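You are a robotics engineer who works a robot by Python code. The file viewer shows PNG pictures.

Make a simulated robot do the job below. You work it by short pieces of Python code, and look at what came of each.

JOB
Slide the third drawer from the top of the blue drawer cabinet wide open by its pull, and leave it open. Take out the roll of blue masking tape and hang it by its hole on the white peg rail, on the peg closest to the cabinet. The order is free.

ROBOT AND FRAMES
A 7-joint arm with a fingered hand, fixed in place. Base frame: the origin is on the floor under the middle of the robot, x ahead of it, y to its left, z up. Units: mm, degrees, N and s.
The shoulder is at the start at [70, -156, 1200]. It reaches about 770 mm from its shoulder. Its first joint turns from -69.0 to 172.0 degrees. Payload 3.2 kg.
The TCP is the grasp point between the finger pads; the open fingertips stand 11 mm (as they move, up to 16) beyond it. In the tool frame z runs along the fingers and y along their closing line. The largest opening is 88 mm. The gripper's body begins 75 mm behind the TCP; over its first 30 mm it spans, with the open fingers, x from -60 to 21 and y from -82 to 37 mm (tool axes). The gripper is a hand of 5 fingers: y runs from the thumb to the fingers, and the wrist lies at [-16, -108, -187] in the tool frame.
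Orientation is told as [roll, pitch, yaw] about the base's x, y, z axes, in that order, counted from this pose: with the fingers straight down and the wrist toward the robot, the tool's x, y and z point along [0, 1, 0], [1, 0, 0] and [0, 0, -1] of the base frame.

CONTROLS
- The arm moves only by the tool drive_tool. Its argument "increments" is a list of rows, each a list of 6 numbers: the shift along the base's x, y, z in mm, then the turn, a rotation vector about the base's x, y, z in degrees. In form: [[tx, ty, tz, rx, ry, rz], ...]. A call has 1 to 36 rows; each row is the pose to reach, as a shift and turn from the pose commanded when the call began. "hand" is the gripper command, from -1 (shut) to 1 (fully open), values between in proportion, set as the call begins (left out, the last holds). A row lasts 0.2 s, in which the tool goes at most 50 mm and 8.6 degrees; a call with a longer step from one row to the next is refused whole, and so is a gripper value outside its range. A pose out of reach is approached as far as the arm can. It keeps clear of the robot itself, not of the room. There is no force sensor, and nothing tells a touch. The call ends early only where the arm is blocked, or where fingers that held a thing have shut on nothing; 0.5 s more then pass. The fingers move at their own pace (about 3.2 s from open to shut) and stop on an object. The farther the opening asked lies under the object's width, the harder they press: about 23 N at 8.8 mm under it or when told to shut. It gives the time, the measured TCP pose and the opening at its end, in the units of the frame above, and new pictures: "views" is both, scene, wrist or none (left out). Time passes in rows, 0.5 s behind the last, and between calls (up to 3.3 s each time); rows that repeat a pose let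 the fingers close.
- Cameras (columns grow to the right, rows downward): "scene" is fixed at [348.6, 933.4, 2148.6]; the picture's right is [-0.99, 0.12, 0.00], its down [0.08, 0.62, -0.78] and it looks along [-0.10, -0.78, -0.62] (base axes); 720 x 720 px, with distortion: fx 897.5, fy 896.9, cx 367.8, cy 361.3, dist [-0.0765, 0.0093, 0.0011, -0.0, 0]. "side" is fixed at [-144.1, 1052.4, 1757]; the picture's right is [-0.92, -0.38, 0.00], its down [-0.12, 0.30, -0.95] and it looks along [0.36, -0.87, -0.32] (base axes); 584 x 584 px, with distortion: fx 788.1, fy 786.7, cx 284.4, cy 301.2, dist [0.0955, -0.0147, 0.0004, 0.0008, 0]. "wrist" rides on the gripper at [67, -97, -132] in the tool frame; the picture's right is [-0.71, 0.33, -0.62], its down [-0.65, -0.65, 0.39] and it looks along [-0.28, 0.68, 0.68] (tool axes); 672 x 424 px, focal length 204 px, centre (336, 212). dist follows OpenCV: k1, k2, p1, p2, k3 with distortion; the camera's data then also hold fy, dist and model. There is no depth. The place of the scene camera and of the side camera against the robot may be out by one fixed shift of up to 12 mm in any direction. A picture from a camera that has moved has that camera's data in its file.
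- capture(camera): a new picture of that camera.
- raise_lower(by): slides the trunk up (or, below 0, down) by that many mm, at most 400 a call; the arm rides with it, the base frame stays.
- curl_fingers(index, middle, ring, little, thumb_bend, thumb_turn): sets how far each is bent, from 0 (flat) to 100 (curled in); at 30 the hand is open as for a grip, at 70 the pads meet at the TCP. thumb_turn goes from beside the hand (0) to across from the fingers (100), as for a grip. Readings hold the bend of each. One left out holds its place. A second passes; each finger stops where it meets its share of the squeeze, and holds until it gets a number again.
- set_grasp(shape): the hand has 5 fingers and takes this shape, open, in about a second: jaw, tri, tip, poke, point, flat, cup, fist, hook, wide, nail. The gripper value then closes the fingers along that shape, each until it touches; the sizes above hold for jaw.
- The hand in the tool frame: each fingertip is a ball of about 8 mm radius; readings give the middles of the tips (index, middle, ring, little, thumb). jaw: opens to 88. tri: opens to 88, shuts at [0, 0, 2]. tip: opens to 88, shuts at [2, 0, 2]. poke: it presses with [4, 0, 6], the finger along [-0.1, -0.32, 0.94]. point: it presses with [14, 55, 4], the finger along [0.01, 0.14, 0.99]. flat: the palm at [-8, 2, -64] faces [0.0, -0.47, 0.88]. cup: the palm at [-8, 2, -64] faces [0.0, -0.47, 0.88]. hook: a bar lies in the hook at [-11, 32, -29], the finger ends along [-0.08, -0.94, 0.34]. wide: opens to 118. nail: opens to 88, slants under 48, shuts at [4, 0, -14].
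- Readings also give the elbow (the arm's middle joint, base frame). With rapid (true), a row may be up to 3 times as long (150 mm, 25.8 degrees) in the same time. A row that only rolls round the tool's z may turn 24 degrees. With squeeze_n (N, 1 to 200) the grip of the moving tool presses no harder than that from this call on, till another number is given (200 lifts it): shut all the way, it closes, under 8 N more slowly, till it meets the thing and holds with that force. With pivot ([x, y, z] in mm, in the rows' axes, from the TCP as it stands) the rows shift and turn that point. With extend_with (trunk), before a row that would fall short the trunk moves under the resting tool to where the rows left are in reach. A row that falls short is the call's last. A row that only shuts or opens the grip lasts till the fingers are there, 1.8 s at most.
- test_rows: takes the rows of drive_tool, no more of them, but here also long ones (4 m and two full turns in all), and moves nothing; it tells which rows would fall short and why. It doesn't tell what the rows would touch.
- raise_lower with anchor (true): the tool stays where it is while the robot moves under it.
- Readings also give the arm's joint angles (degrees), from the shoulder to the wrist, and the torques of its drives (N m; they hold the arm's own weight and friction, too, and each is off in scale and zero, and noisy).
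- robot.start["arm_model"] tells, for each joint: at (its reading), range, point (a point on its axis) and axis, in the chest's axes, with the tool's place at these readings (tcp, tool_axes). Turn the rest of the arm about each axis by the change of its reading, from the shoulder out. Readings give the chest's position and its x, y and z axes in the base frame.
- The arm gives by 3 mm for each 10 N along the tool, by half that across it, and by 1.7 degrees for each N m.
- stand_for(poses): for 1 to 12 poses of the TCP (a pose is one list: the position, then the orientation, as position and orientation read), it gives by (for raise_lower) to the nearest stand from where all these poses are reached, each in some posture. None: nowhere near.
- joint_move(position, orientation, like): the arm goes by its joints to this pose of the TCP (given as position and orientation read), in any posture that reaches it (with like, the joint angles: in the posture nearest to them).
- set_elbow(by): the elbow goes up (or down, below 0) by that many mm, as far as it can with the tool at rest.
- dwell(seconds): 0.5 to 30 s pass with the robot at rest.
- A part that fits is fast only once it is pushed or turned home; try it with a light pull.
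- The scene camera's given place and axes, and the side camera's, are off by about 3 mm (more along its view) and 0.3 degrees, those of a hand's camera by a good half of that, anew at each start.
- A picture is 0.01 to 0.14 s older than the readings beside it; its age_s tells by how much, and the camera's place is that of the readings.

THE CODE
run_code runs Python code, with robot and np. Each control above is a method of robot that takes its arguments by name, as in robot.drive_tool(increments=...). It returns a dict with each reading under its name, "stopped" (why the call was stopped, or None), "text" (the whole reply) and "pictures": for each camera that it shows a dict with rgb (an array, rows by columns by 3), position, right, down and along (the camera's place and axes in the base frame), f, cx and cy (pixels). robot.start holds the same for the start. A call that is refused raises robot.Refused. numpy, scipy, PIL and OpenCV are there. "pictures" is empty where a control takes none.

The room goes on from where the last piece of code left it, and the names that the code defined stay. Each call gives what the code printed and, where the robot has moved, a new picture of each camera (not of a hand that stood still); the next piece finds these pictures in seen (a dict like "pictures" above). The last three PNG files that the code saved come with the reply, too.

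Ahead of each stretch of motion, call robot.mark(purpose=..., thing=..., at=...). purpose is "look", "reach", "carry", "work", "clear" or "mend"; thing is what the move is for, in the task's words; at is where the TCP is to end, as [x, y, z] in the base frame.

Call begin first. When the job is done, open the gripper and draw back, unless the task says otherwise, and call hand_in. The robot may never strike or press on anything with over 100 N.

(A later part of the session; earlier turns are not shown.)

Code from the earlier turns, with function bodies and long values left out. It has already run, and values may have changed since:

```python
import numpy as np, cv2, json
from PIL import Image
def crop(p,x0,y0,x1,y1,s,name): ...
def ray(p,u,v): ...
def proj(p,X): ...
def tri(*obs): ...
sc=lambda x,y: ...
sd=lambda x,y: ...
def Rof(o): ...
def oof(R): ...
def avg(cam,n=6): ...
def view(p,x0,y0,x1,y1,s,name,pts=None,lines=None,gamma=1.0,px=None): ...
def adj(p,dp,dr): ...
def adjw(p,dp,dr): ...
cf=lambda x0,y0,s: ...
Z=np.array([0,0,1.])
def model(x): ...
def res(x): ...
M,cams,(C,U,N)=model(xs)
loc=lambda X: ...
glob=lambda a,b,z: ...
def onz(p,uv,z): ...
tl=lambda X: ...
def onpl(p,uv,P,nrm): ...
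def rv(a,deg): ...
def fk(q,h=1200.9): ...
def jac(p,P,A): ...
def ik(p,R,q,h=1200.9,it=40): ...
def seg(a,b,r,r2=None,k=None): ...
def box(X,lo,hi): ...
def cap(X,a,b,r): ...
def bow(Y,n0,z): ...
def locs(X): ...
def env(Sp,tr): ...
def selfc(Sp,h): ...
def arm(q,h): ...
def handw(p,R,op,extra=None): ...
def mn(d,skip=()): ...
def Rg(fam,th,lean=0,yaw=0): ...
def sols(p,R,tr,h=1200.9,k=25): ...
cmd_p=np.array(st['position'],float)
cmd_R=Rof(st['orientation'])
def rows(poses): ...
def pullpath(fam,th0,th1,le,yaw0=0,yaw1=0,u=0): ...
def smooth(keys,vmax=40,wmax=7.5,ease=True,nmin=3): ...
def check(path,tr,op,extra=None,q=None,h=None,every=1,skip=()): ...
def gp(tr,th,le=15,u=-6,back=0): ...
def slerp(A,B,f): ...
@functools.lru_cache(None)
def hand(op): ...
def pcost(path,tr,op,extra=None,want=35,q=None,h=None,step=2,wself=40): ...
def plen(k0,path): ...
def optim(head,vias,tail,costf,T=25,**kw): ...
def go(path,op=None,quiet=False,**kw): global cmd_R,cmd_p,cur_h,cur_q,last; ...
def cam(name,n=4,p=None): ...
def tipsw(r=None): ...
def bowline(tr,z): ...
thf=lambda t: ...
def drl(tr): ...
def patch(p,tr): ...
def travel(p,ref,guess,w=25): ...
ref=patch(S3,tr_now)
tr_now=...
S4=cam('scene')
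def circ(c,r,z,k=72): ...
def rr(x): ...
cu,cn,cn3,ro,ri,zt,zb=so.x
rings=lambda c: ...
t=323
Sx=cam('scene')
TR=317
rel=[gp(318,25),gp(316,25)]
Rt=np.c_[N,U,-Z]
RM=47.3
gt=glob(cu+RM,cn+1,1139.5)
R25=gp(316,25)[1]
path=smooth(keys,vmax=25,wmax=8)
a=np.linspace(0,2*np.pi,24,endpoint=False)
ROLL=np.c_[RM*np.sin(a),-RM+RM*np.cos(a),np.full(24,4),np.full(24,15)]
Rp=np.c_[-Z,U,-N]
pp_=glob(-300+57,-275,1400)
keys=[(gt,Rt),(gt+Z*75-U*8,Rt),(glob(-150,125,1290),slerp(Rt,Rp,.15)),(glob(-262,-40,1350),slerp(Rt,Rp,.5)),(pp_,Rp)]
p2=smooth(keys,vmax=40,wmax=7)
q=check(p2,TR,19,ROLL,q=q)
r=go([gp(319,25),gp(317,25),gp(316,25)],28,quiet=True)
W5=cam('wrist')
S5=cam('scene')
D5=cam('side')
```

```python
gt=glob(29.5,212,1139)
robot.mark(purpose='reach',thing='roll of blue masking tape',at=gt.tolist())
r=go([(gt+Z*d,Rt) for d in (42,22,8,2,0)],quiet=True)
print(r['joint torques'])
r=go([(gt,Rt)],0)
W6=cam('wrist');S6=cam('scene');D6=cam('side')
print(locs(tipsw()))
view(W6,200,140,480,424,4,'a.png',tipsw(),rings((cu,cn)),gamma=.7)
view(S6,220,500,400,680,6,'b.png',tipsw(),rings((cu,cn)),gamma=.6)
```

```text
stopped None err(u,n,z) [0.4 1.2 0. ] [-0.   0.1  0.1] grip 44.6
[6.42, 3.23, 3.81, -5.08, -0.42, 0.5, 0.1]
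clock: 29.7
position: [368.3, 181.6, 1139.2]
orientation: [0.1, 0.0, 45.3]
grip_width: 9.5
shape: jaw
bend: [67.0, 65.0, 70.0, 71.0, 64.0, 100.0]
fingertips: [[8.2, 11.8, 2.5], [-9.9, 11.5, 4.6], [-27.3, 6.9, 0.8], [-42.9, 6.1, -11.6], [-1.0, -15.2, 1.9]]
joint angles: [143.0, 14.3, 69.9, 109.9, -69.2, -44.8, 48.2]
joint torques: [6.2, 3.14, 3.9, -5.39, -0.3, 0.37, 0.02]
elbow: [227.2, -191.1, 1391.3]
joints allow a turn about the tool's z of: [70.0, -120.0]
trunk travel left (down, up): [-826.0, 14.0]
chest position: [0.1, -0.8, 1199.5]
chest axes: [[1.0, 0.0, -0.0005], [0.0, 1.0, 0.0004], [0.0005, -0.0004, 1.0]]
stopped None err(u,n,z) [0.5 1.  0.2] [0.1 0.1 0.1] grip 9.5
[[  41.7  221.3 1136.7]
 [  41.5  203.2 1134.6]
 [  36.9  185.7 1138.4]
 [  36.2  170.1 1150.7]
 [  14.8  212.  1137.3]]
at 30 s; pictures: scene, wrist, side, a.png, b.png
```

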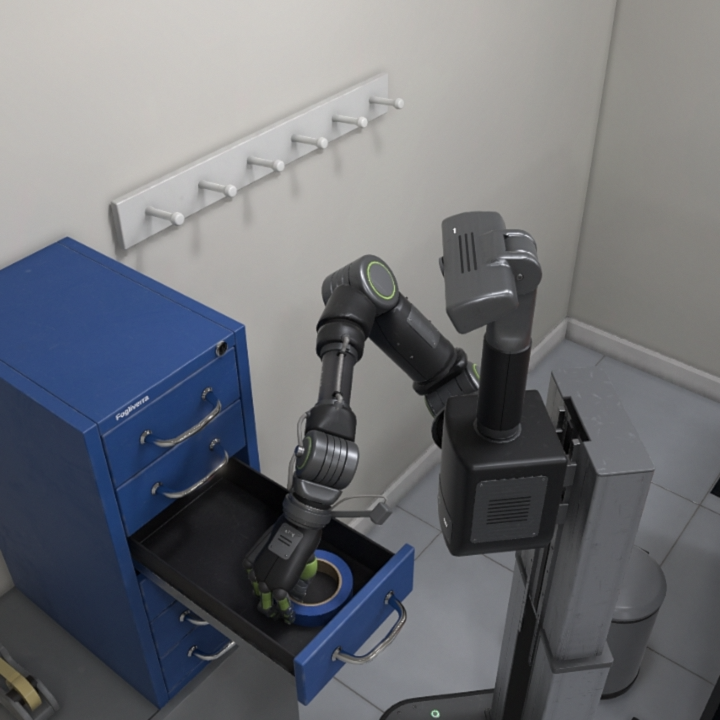

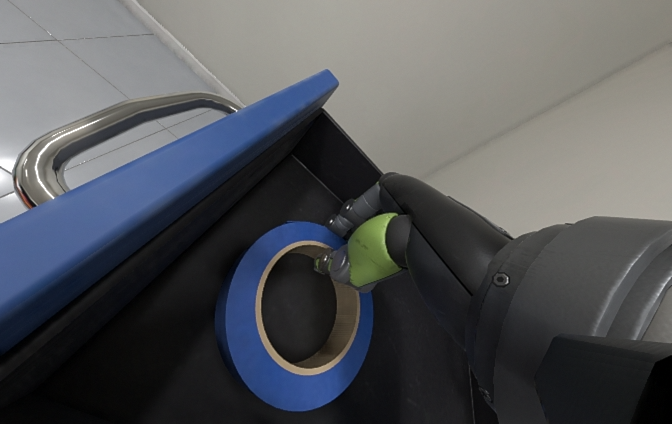

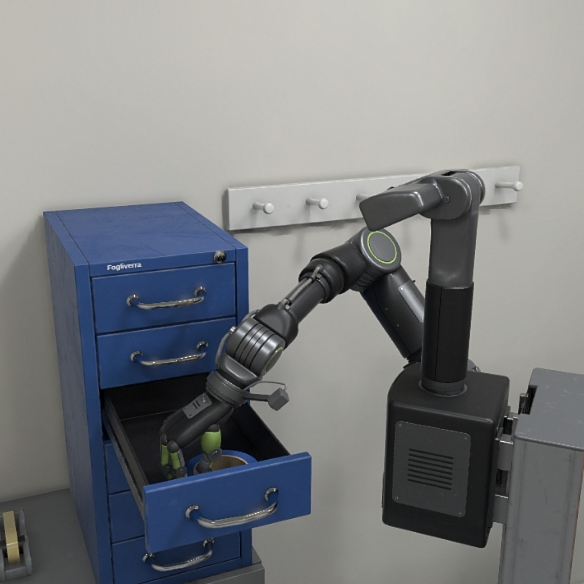

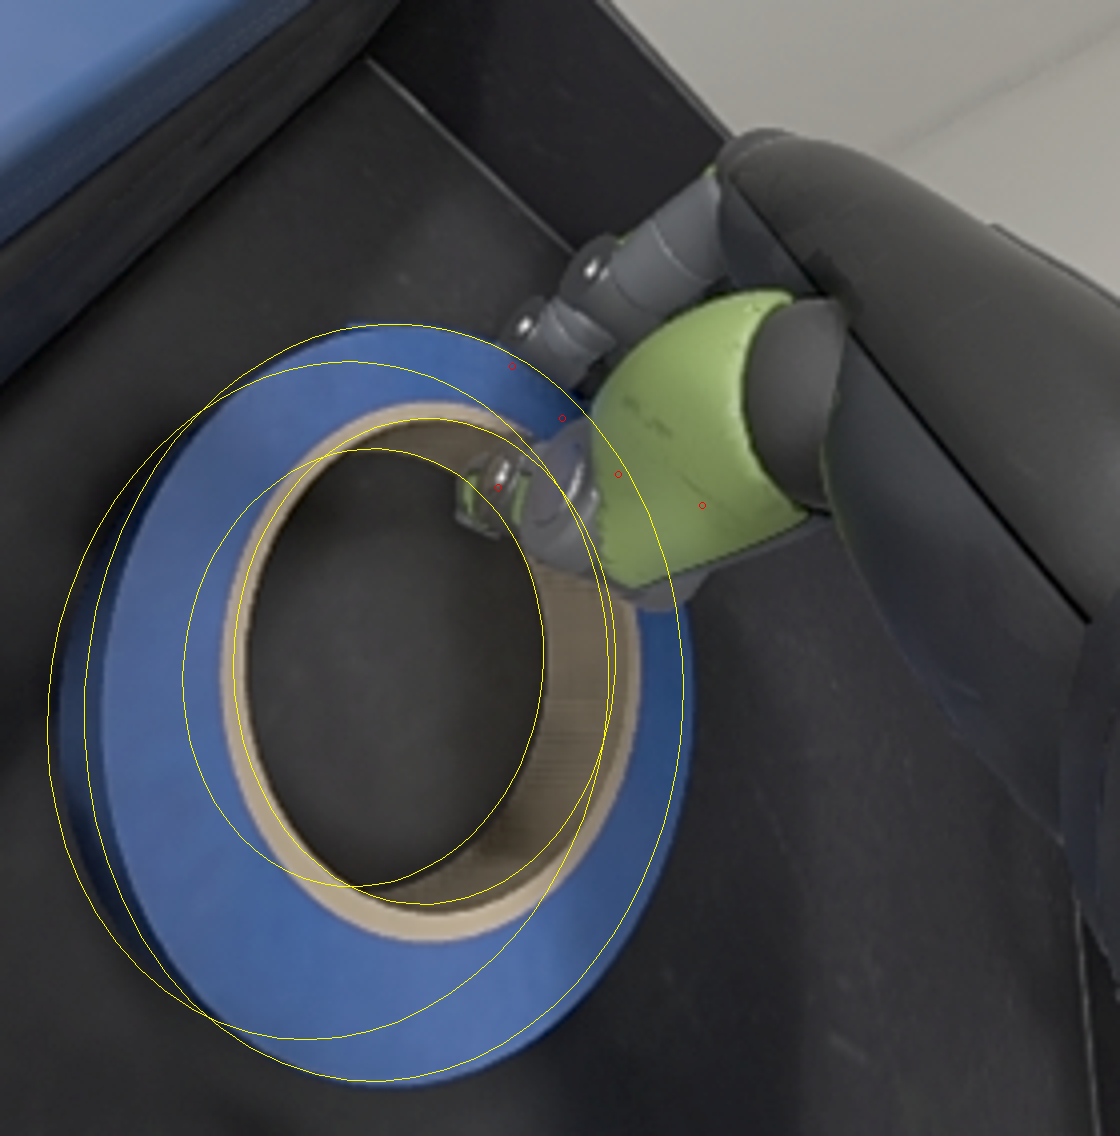

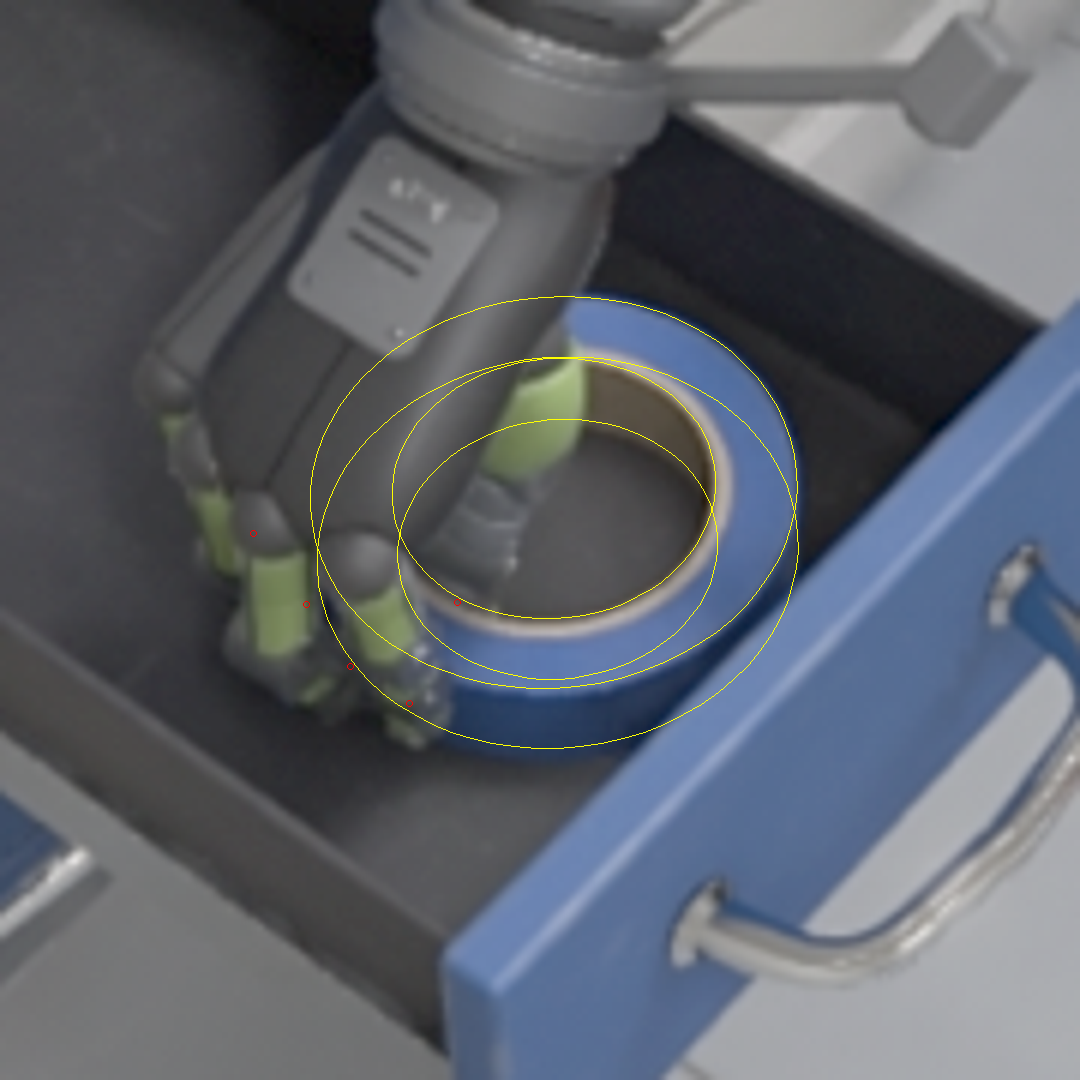

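```python
robot.mark(purpose='carry',thing='roll of blue masking tape',at=glob(-253,-358,1371).tolist())
lift=[(gt+Z*d-N*e,Rt) for d,e in ((5,0),(17,1),(37,4),(60,10),(80,17),(92,22))]
r=go(lift)
W7=cam('wrist');S7=cam('scene');D7=cam('side')
def ringsT(c,ax,r=None):
    r=r or last;p=np.array(r['position']);R=Rof(r['orientation']);ax=np.array(ax,float);ax/=np.linalg.norm(ax)
    e1=np.cross([0,1,0],ax);e1/=np.linalg.norm(e1);e2=np.cross(ax,e1);a=np.linspace(0,2*np.pi,72)
    return [p+(np.array(c)+ax*h+rad*(np.outer(np.cos(a),e1)+np.outer(np.sin(a),e2)))@R.T for rad in (56,37.7) for h in (-12,12)]
c0=(-3,-47,4)
view(W7,200,140,480,424,4,'a.png',tipsw(),ringsT(c0,(0,0,1)),gamma=.7)
view(D7,120,320,320,500,5,'b.png',tipsw(),ringsT(c0,(0,0,1)),gamma=.6)
```

```text
clock: 31.4
position: [384.9, 167.8, 1230.7]
orientation: [0.1, 0.0, 45.3]
grip_width: 9.3
shape: jaw
bend: [67.0, 66.0, 70.0, 71.0, 64.0, 100.0]
fingertips: [[6.4, 10.0, 0.4], [-9.9, 11.5, 4.6], [-26.9, 6.4, -0.5], [-42.9, 6.1, -11.6], [-1.0, -15.2, 1.9]]
joint angles: [143.5, 17.9, 77.6, 97.6, -59.1, -58.7, 34.3]
joint torques: [6.81, 3.06, 4.1, -5.41, -0.39, 0.63, 0.14]
elbow: [218.5, -205.0, 1395.7]
joints allow a turn about the tool's z of: [80.0, -100.0]
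trunk travel left (down, up): [-826.0, 14.0]
chest position: [0.3, -0.8, 1199.5]
chest axes: [[1.0, 0.0, -0.0006], [0.0, 1.0, 0.0003], [0.0006, -0.0003, 1.0]]
stopped None err(u,n,z) [ 2.4  1.5 -0.3] [0.1 0.1 0.1] grip 9.3
at 31 s; pictures: scene, wrist, side, a.png, b.png
```

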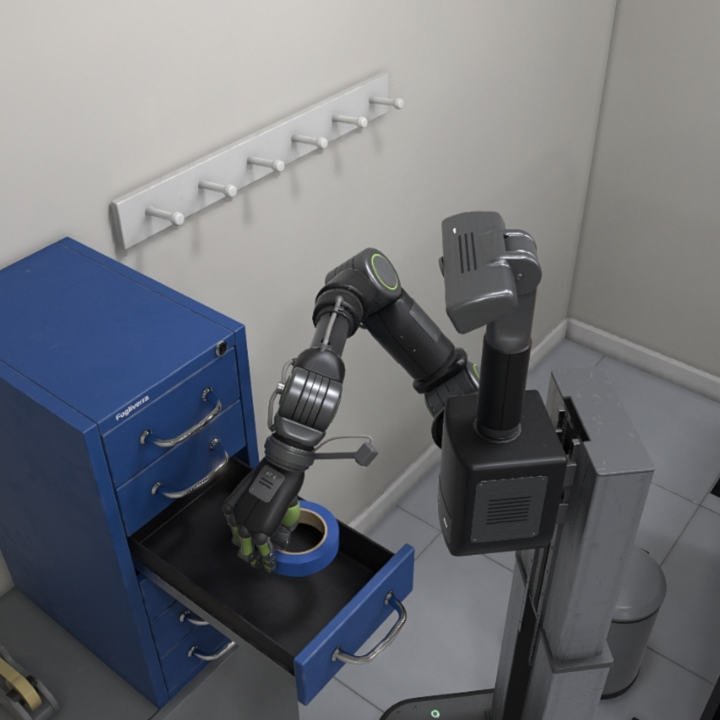

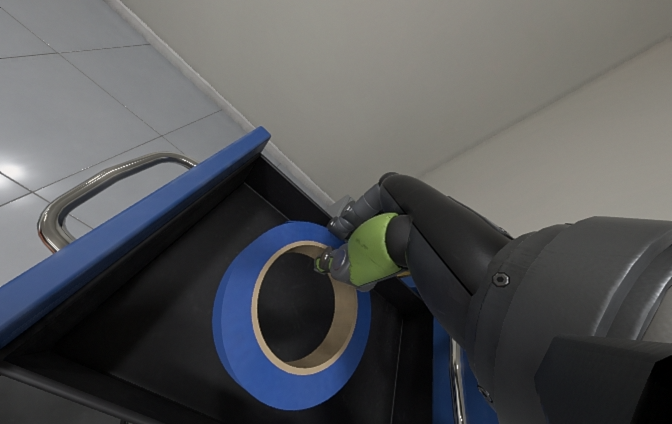

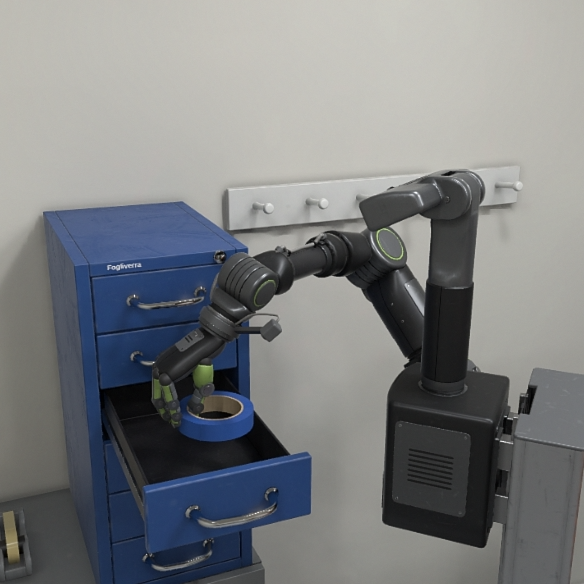

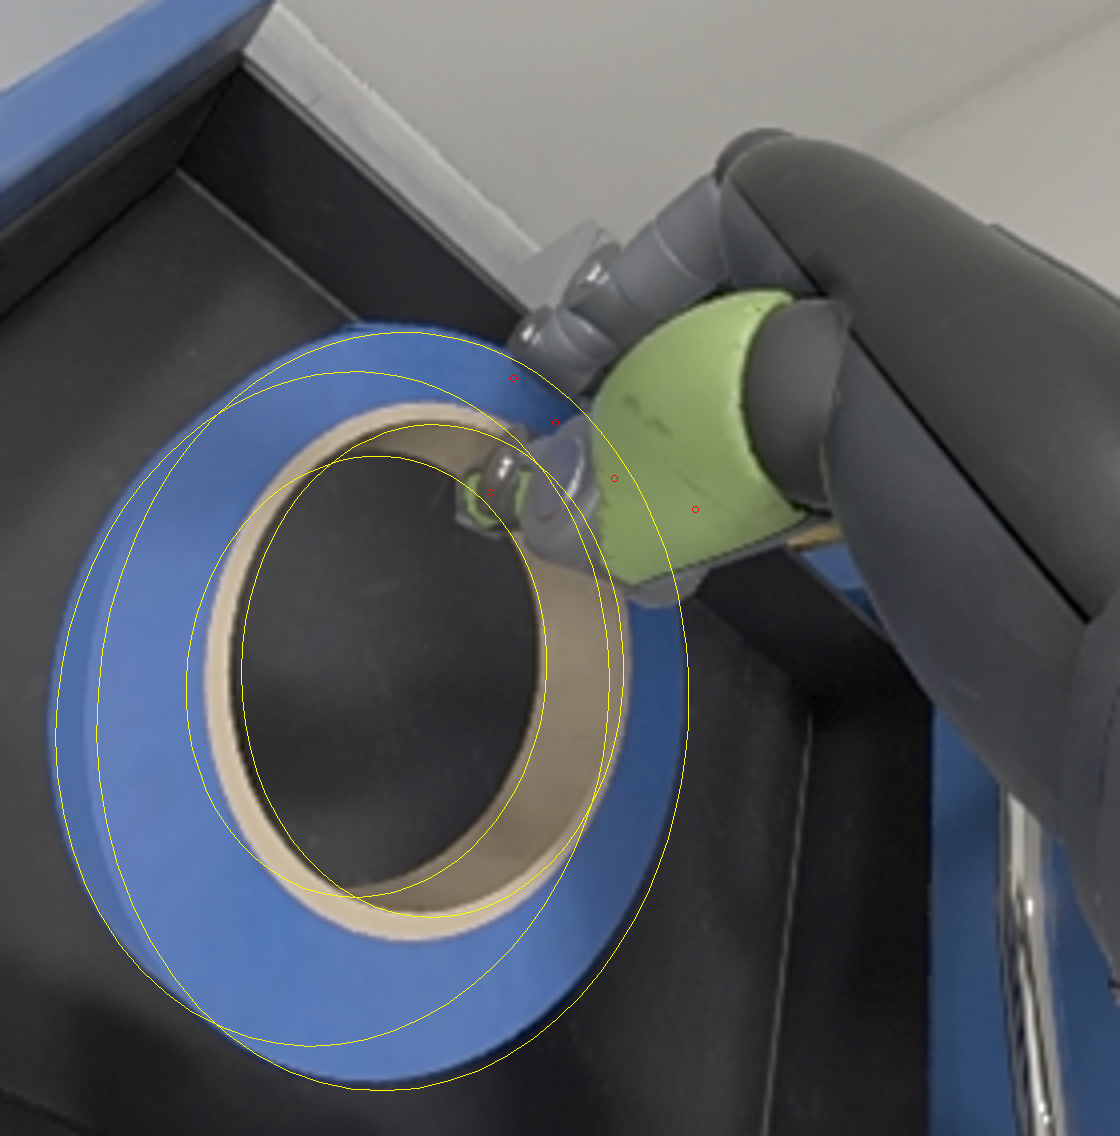

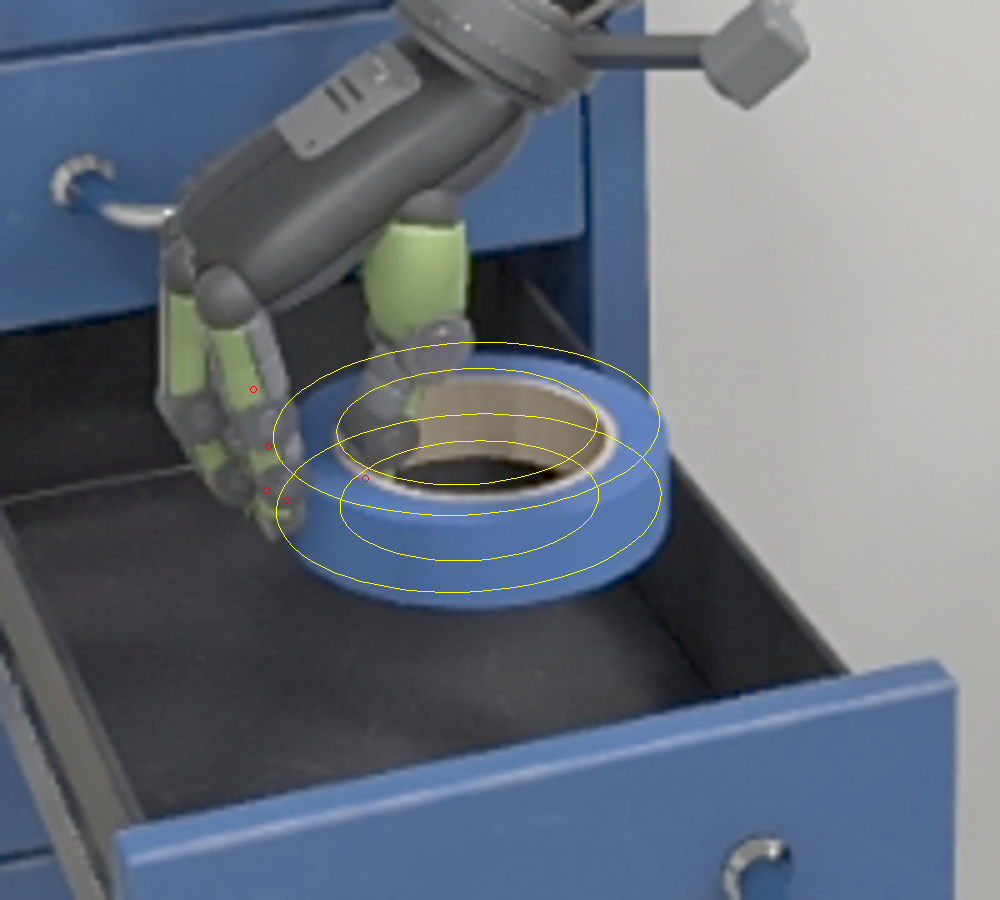

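```python
a=np.linspace(0,2*np.pi,24,endpoint=False)
ROLL=np.c_[RM*np.sin(a),-48+RM*np.cos(a),7-3*np.cos(a),np.full(24,15)]
pp_=glob(-245,-272,1400)
k0=(cmd_p,cmd_R)
p2=optim([k0],[(glob(-150,120,1265),slerp(Rt,Rp,.15)),(glob(-250,-40,1320),slerp(Rt,Rp,.5))],[(pp_,Rp)],lambda P:pcost(P,TR,12,ROLL,want=42,step=1,wself=45),T=35,vmax=38,wmax=6.5)
q=check(p2,TR,12,ROLL)
print(robot.test_rows(increments=rows(p2+[(glob(-252,-355,1371),Rp)]))['text'])
```

```text
cost 33.46841686872253 iters 725
0 [  16.  185. 1235.] [145.  21.  78. 100. -59. -59.  34.] 0 hand ('dr', 32) arm ('cab', 92) self 82
1 [ -11.  174. 1242.] [146.  27.  78. 106. -58. -61.  33.] 0 hand ('dr', 34) arm ('cab', 96) self 90
2 [ -45.  159. 1251.] [148.  35.  79. 111. -57. -64.  32.] 0 hand ('dr', 44) arm ('cab', 92) self 96
3 [ -78.  144. 1260.] [150.  43.  80. 115. -55. -67.  29.] 0 hand ('pulls', 50) arm ('cab', 85) self 82
4 [-111.  128. 1268.] [152.  51.  81. 119. -54. -71.  26.] 0 hand ('pulls', 54) arm ('cab', 90) self 67
5 [-144.  110. 1275.] [154.  58.  81. 121. -53. -76.  22.] 0 hand ('cab', 52) arm ('cab', 106) self 53
6 [-174.   88. 1279.] [156.  65.  82. 124. -54. -81.  18.] 0 hand ('cab', 40) arm ('cab', 129) self 43
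7 [-198.   65. 1281.] [158.  70.  83. 126. -57. -85.  12.] 0 hand ('cab', 40) arm ('cab', 151) self 43
8 [-213.   45. 1282.] [159.  74.  83. 128. -61. -88.   7.] 0 hand ('cab', 49) arm ('cab', 167) self 48
9 [-225.   25. 1283.] [160.  77.  83. 130. -65. -90.   2.] 0 hand ('cab', 57) arm ('cab', 179) self 55
10 [-233.    5. 1285.] [160.  80.  83. 132. -70. -91.  -3.] 0 hand ('cab', 63) arm ('cab', 188) self 63
11 [-240.  -17. 1289.] [160.  83.  83. 133. -75. -91.  -9.] 0 hand ('cab', 69) arm ('cab', 195) self 73
12 [-245.  -41. 1295.] [160.  86.  83. 134. -81. -90. -14.] 0 hand ('cab', 72) arm ('cab', 199) self 85
13 [-249.  -68. 1304.] [159.  88.  82. 134. -87. -88. -21.] 0 hand ('cab', 75) arm ('cab', 199) self 97
14 [-251.  -98. 1315.] [158.  90.  81. 133. -94. -85. -27.] 0 hand ('cab', 77) arm ('cab', 194) self 112
15 [-252. -131. 1329.] [ 157.   91.   79.  131. -100.  -81.  -33.] 0 hand ('cab', 78) arm ('cab', 188) self 129
16 [-251. -165. 1345.] [ 155.   91.   78.  128. -107.  -76.  -38.] 0 hand ('cab', 76) arm ('cab', 181) self 135
17 [-250. -198. 1362.] [ 154.   91.   76.  124. -112.  -69.  -42.] 0 hand ('cab', 74) arm ('cab', 175) self 135
18 [-248. -232. 1379.] [ 152.   90.   74.  120. -118.  -62.  -46.] 0 hand ('pegs', 51) arm ('cab', 170) self 136
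19 [-246. -259. 1393.] [ 150.   88.   73.  115. -121.  -56.  -48.] 0 hand ('pegs', 35) arm ('cab', 166) self 135
20 [-245. -272. 1400.] [ 150.   87.   72.  113. -123.  -52.  -49.] 0 hand ('pegs', 29) arm ('cab', 164) self 135
every row is in reach
fingertips at the last pose, as now bent (base frame): [[581.0, -410.0, 1364.0], [584.0, -411.0, 1381.0], [577.0, -412.0, 1398.0], [569.0, -403.0, 1415.0], [564.0, -428.0, 1372.0]]
at 31 s; pictures: scene, wrist, side
```

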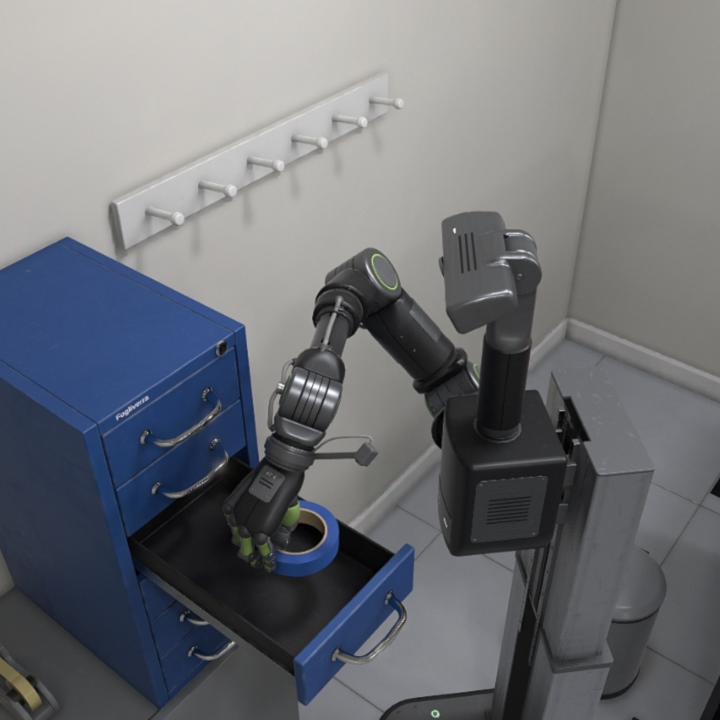

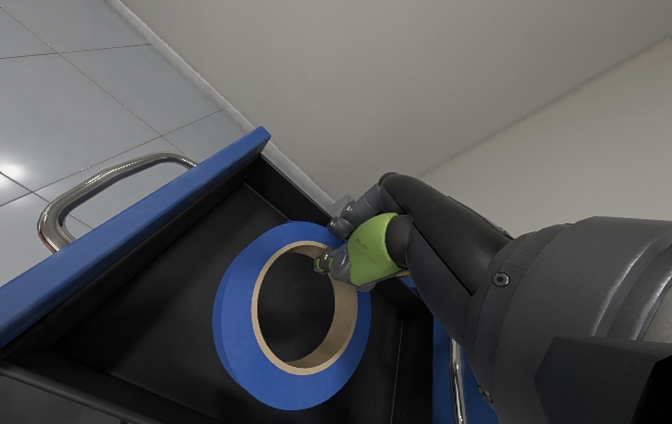

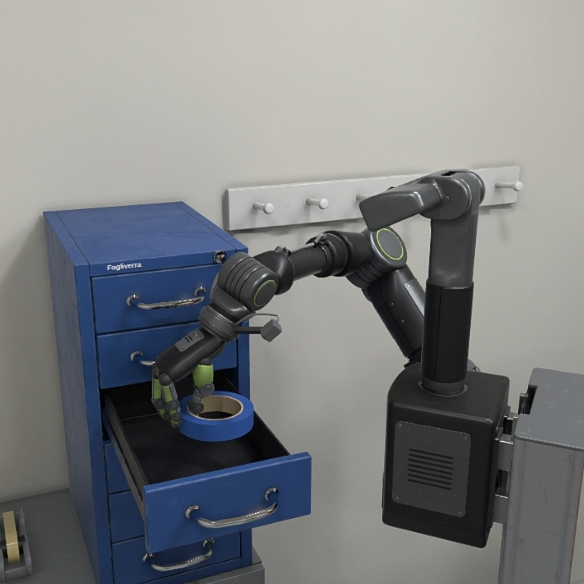

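```python
robot.mark(purpose='carry',thing='roll of blue masking tape',at=glob(-253,-358,1371).tolist())
r=go(p2)
W8=cam('wrist');S8=cam('scene');D8=cam('side')
PG=[M[k] for k in('p1','b1','p2','b2','rTL','rBL')]
c0=(-1,-48,6)
view(W8,0,0,672,424,2,'c.png',PG,ringsT(c0,(0,0,1)))
view(W8,160,140,440,424,4,'a.png',PG,ringsT(c0,(0,0,1)))
im=Image.new('RGB',(1440,720));im.paste(view(S8,120,160,240,280,6,None,PG,ringsT(c0,(0,0,1)),gamma=.8),(0,0));im.paste(view(D8,210,150,330,270,6,None,PG,ringsT(c0,(0,0,1)),gamma=.8),(720,0));im.save('b.png')
```

```text
clock: 36.2
position: [517.8, -352.6, 1398.9]
orientation: [-90.0, 0.1, 44.8]
grip_width: 6.0
shape: jaw
bend: [68.0, 66.0, 71.0, 71.0, 64.0, 100.0]
fingertips: [[6.4, 10.0, 0.4], [-9.9, 10.6, 4.3], [-26.9, 6.4, -0.5], [-42.9, 6.1, -11.6], [-1.0, -15.2, 1.9]]
joint angles: [143.1, 87.5, 78.7, 113.8, -124.2, -53.1, -48.1]
joint torques: [4.95, -4.74, 5.43, -1.06, -0.73, 0.92, 0.07]
elbow: [98.1, -403.8, 1230.9]
joints allow a turn about the tool's z of: [30.0, -200.0]
trunk travel left (down, up): [-826.0, 14.0]
chest position: [0.2, -1.9, 1201.6]
chest axes: [[1.0, 0.0, -0.0003], [0.0, 1.0, 0.0018], [0.0003, -0.0018, 1.0]]
stopped None err(u,n,z) [ 1.6  2.4 -1.1] [-0.1  0.1 -0.4] grip 6.0
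at 36 s; pictures: scene, wrist, side, c.png, a.png, b.png
```

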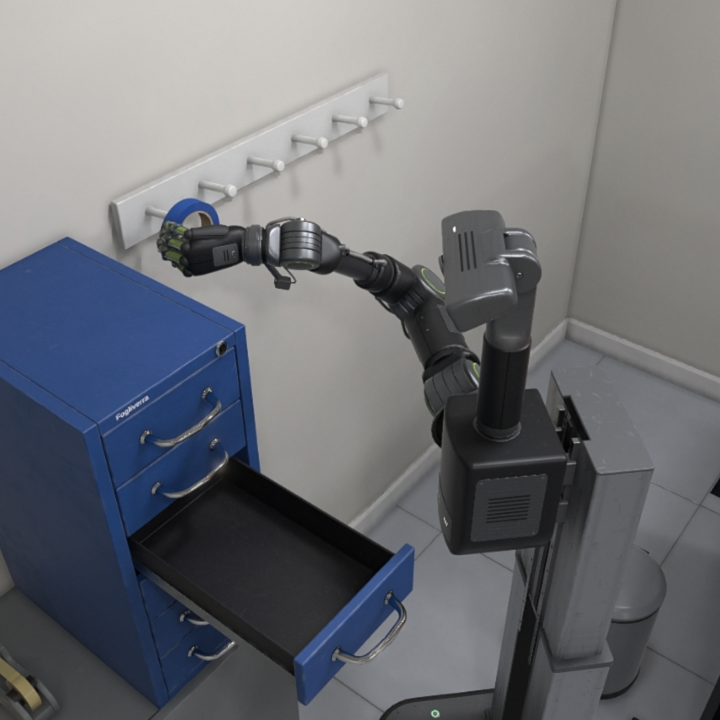

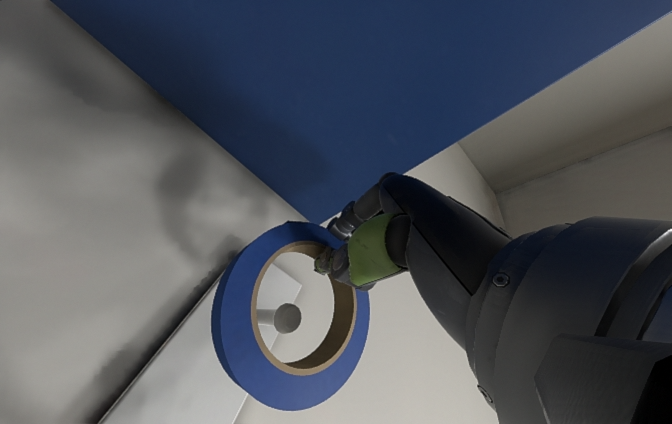

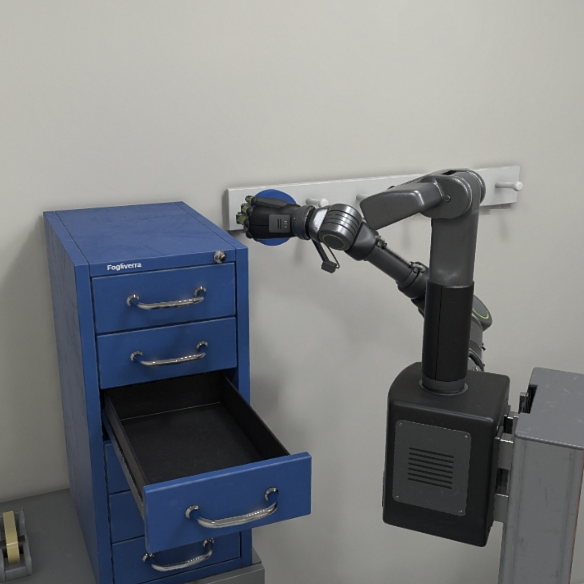

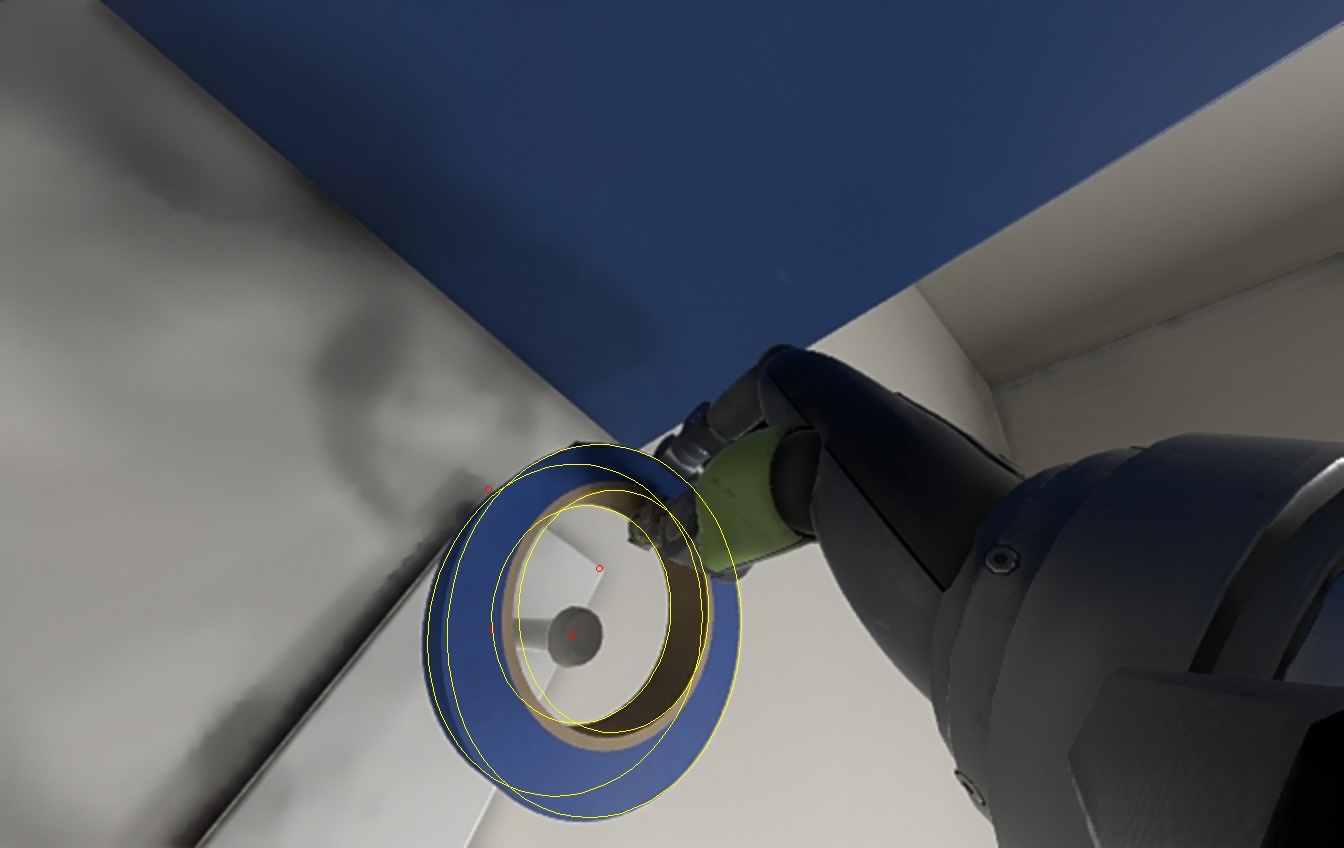

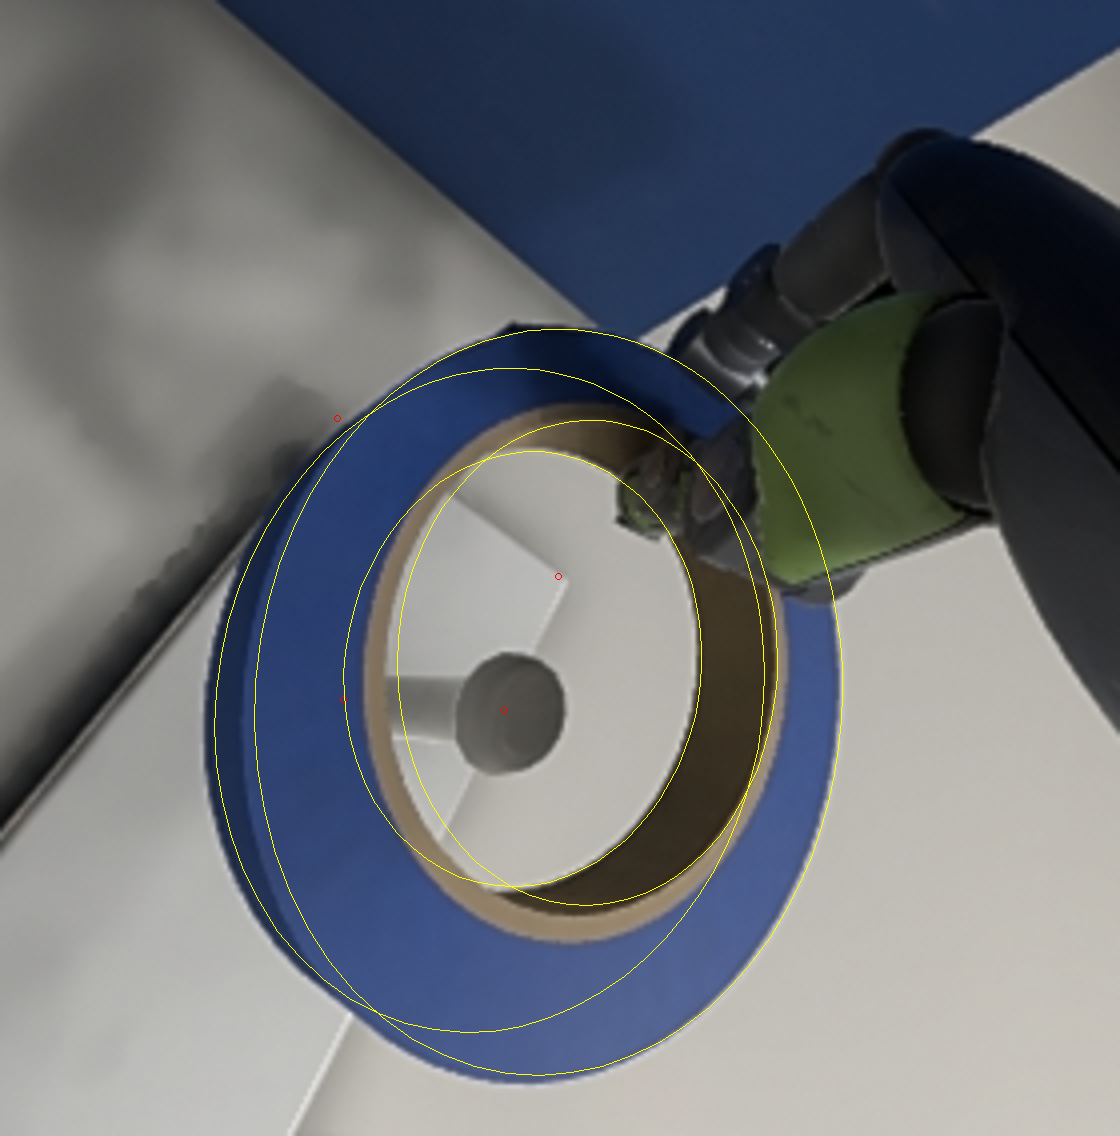

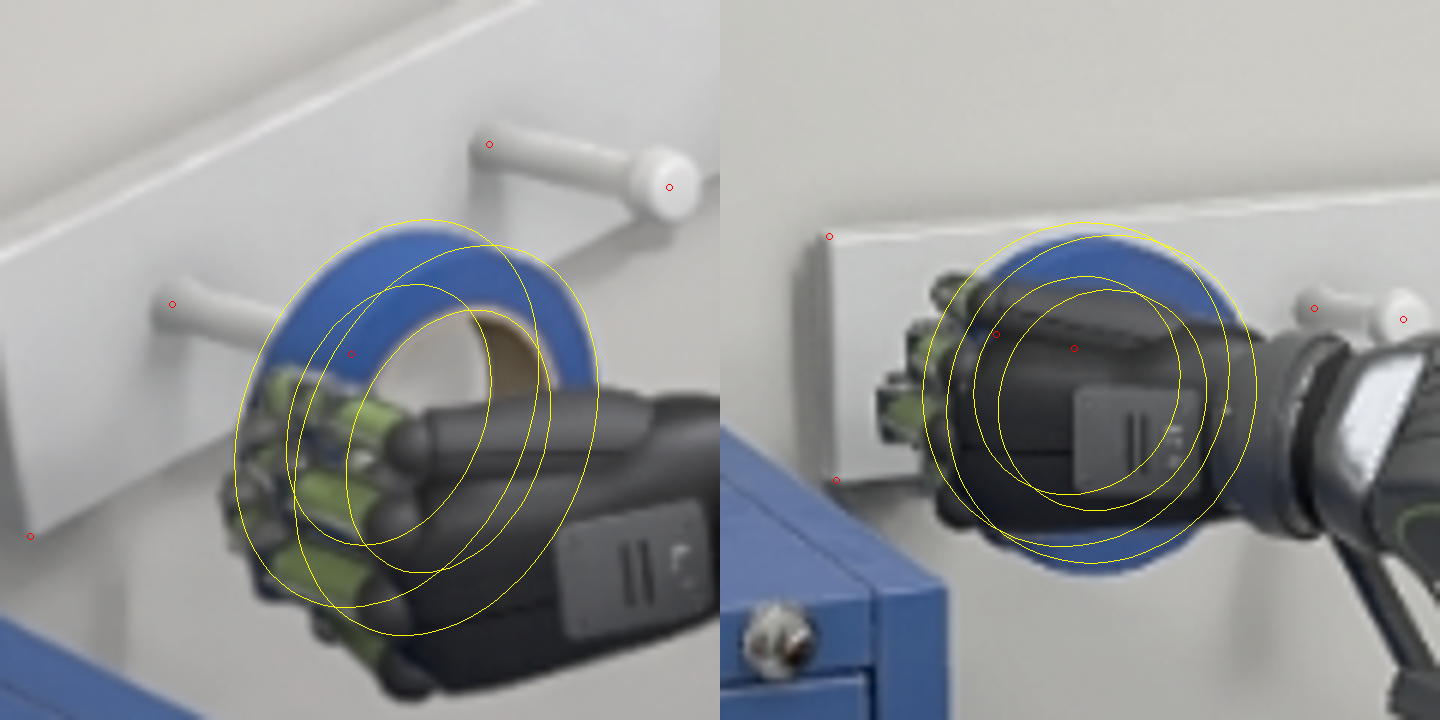

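```python
ins=[(glob(*a),Rp) for a in [(-246,-280,1400),(-246,-295,1399),(-246,-313,1398),(-246,-331,1395),(-247,-345,1388),(-250,-355,1381),(-252,-359,1376),(-253,-360,1373.5)]]
robot.mark(purpose='carry',thing='roll of blue masking tape',at=ins[-1][0].tolist())
r=go(ins)
W9=cam('wrist');S9=cam('scene');D9=cam('side')
c0=(1.5,-48.5,6.5)
view(W9,160,140,480,424,4,'a.png',PG,gamma=.7)
im=Image.new('RGB',(1440,720));im.paste(view(S9,100,160,220,280,6,None,PG,gamma=.8),(0,0));im.paste(view(D9,200,160,320,280,6,None,PG,gamma=.8),(720,0));im.save('b.png')
```

```text
clock: 38.7
position: [575.3, -422.4, 1372.1]
orientation: [-89.9, 0.1, 45.0]
grip_width: 6.7
shape: jaw
bend: [68.0, 67.0, 71.0, 71.0, 64.0, 100.0]
fingertips: [[6.4, 10.0, 0.4], [-10.5, 11.7, 2.7], [-26.9, 6.4, -0.5], [-42.9, 6.1, -11.6], [-1.0, -15.2, 1.9]]
joint angles: [138.2, 84.4, 73.4, 97.0, -120.1, -37.4, -57.0]
joint torques: [6.01, -5.17, 5.8, -0.07, -0.33, 0.78, 0.13]
elbow: [111.1, -398.6, 1233.9]
joints allow a turn about the tool's z of: [20.0, -240.0]
trunk travel left (down, up): [-826.0, 14.0]
chest position: [0.3, -2.0, 1201.6]
chest axes: [[1.0, 0.0, -0.0004], [0.0, 1.0, 0.0019], [0.0004, -0.0019, 1.0]]
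stopped None err(u,n,z) [ 0.6  0.4 -1.4] [-0.   0.1 -0.2] grip 6.7
at 39 s; pictures: scene, wrist, side, a.png, b.png
```

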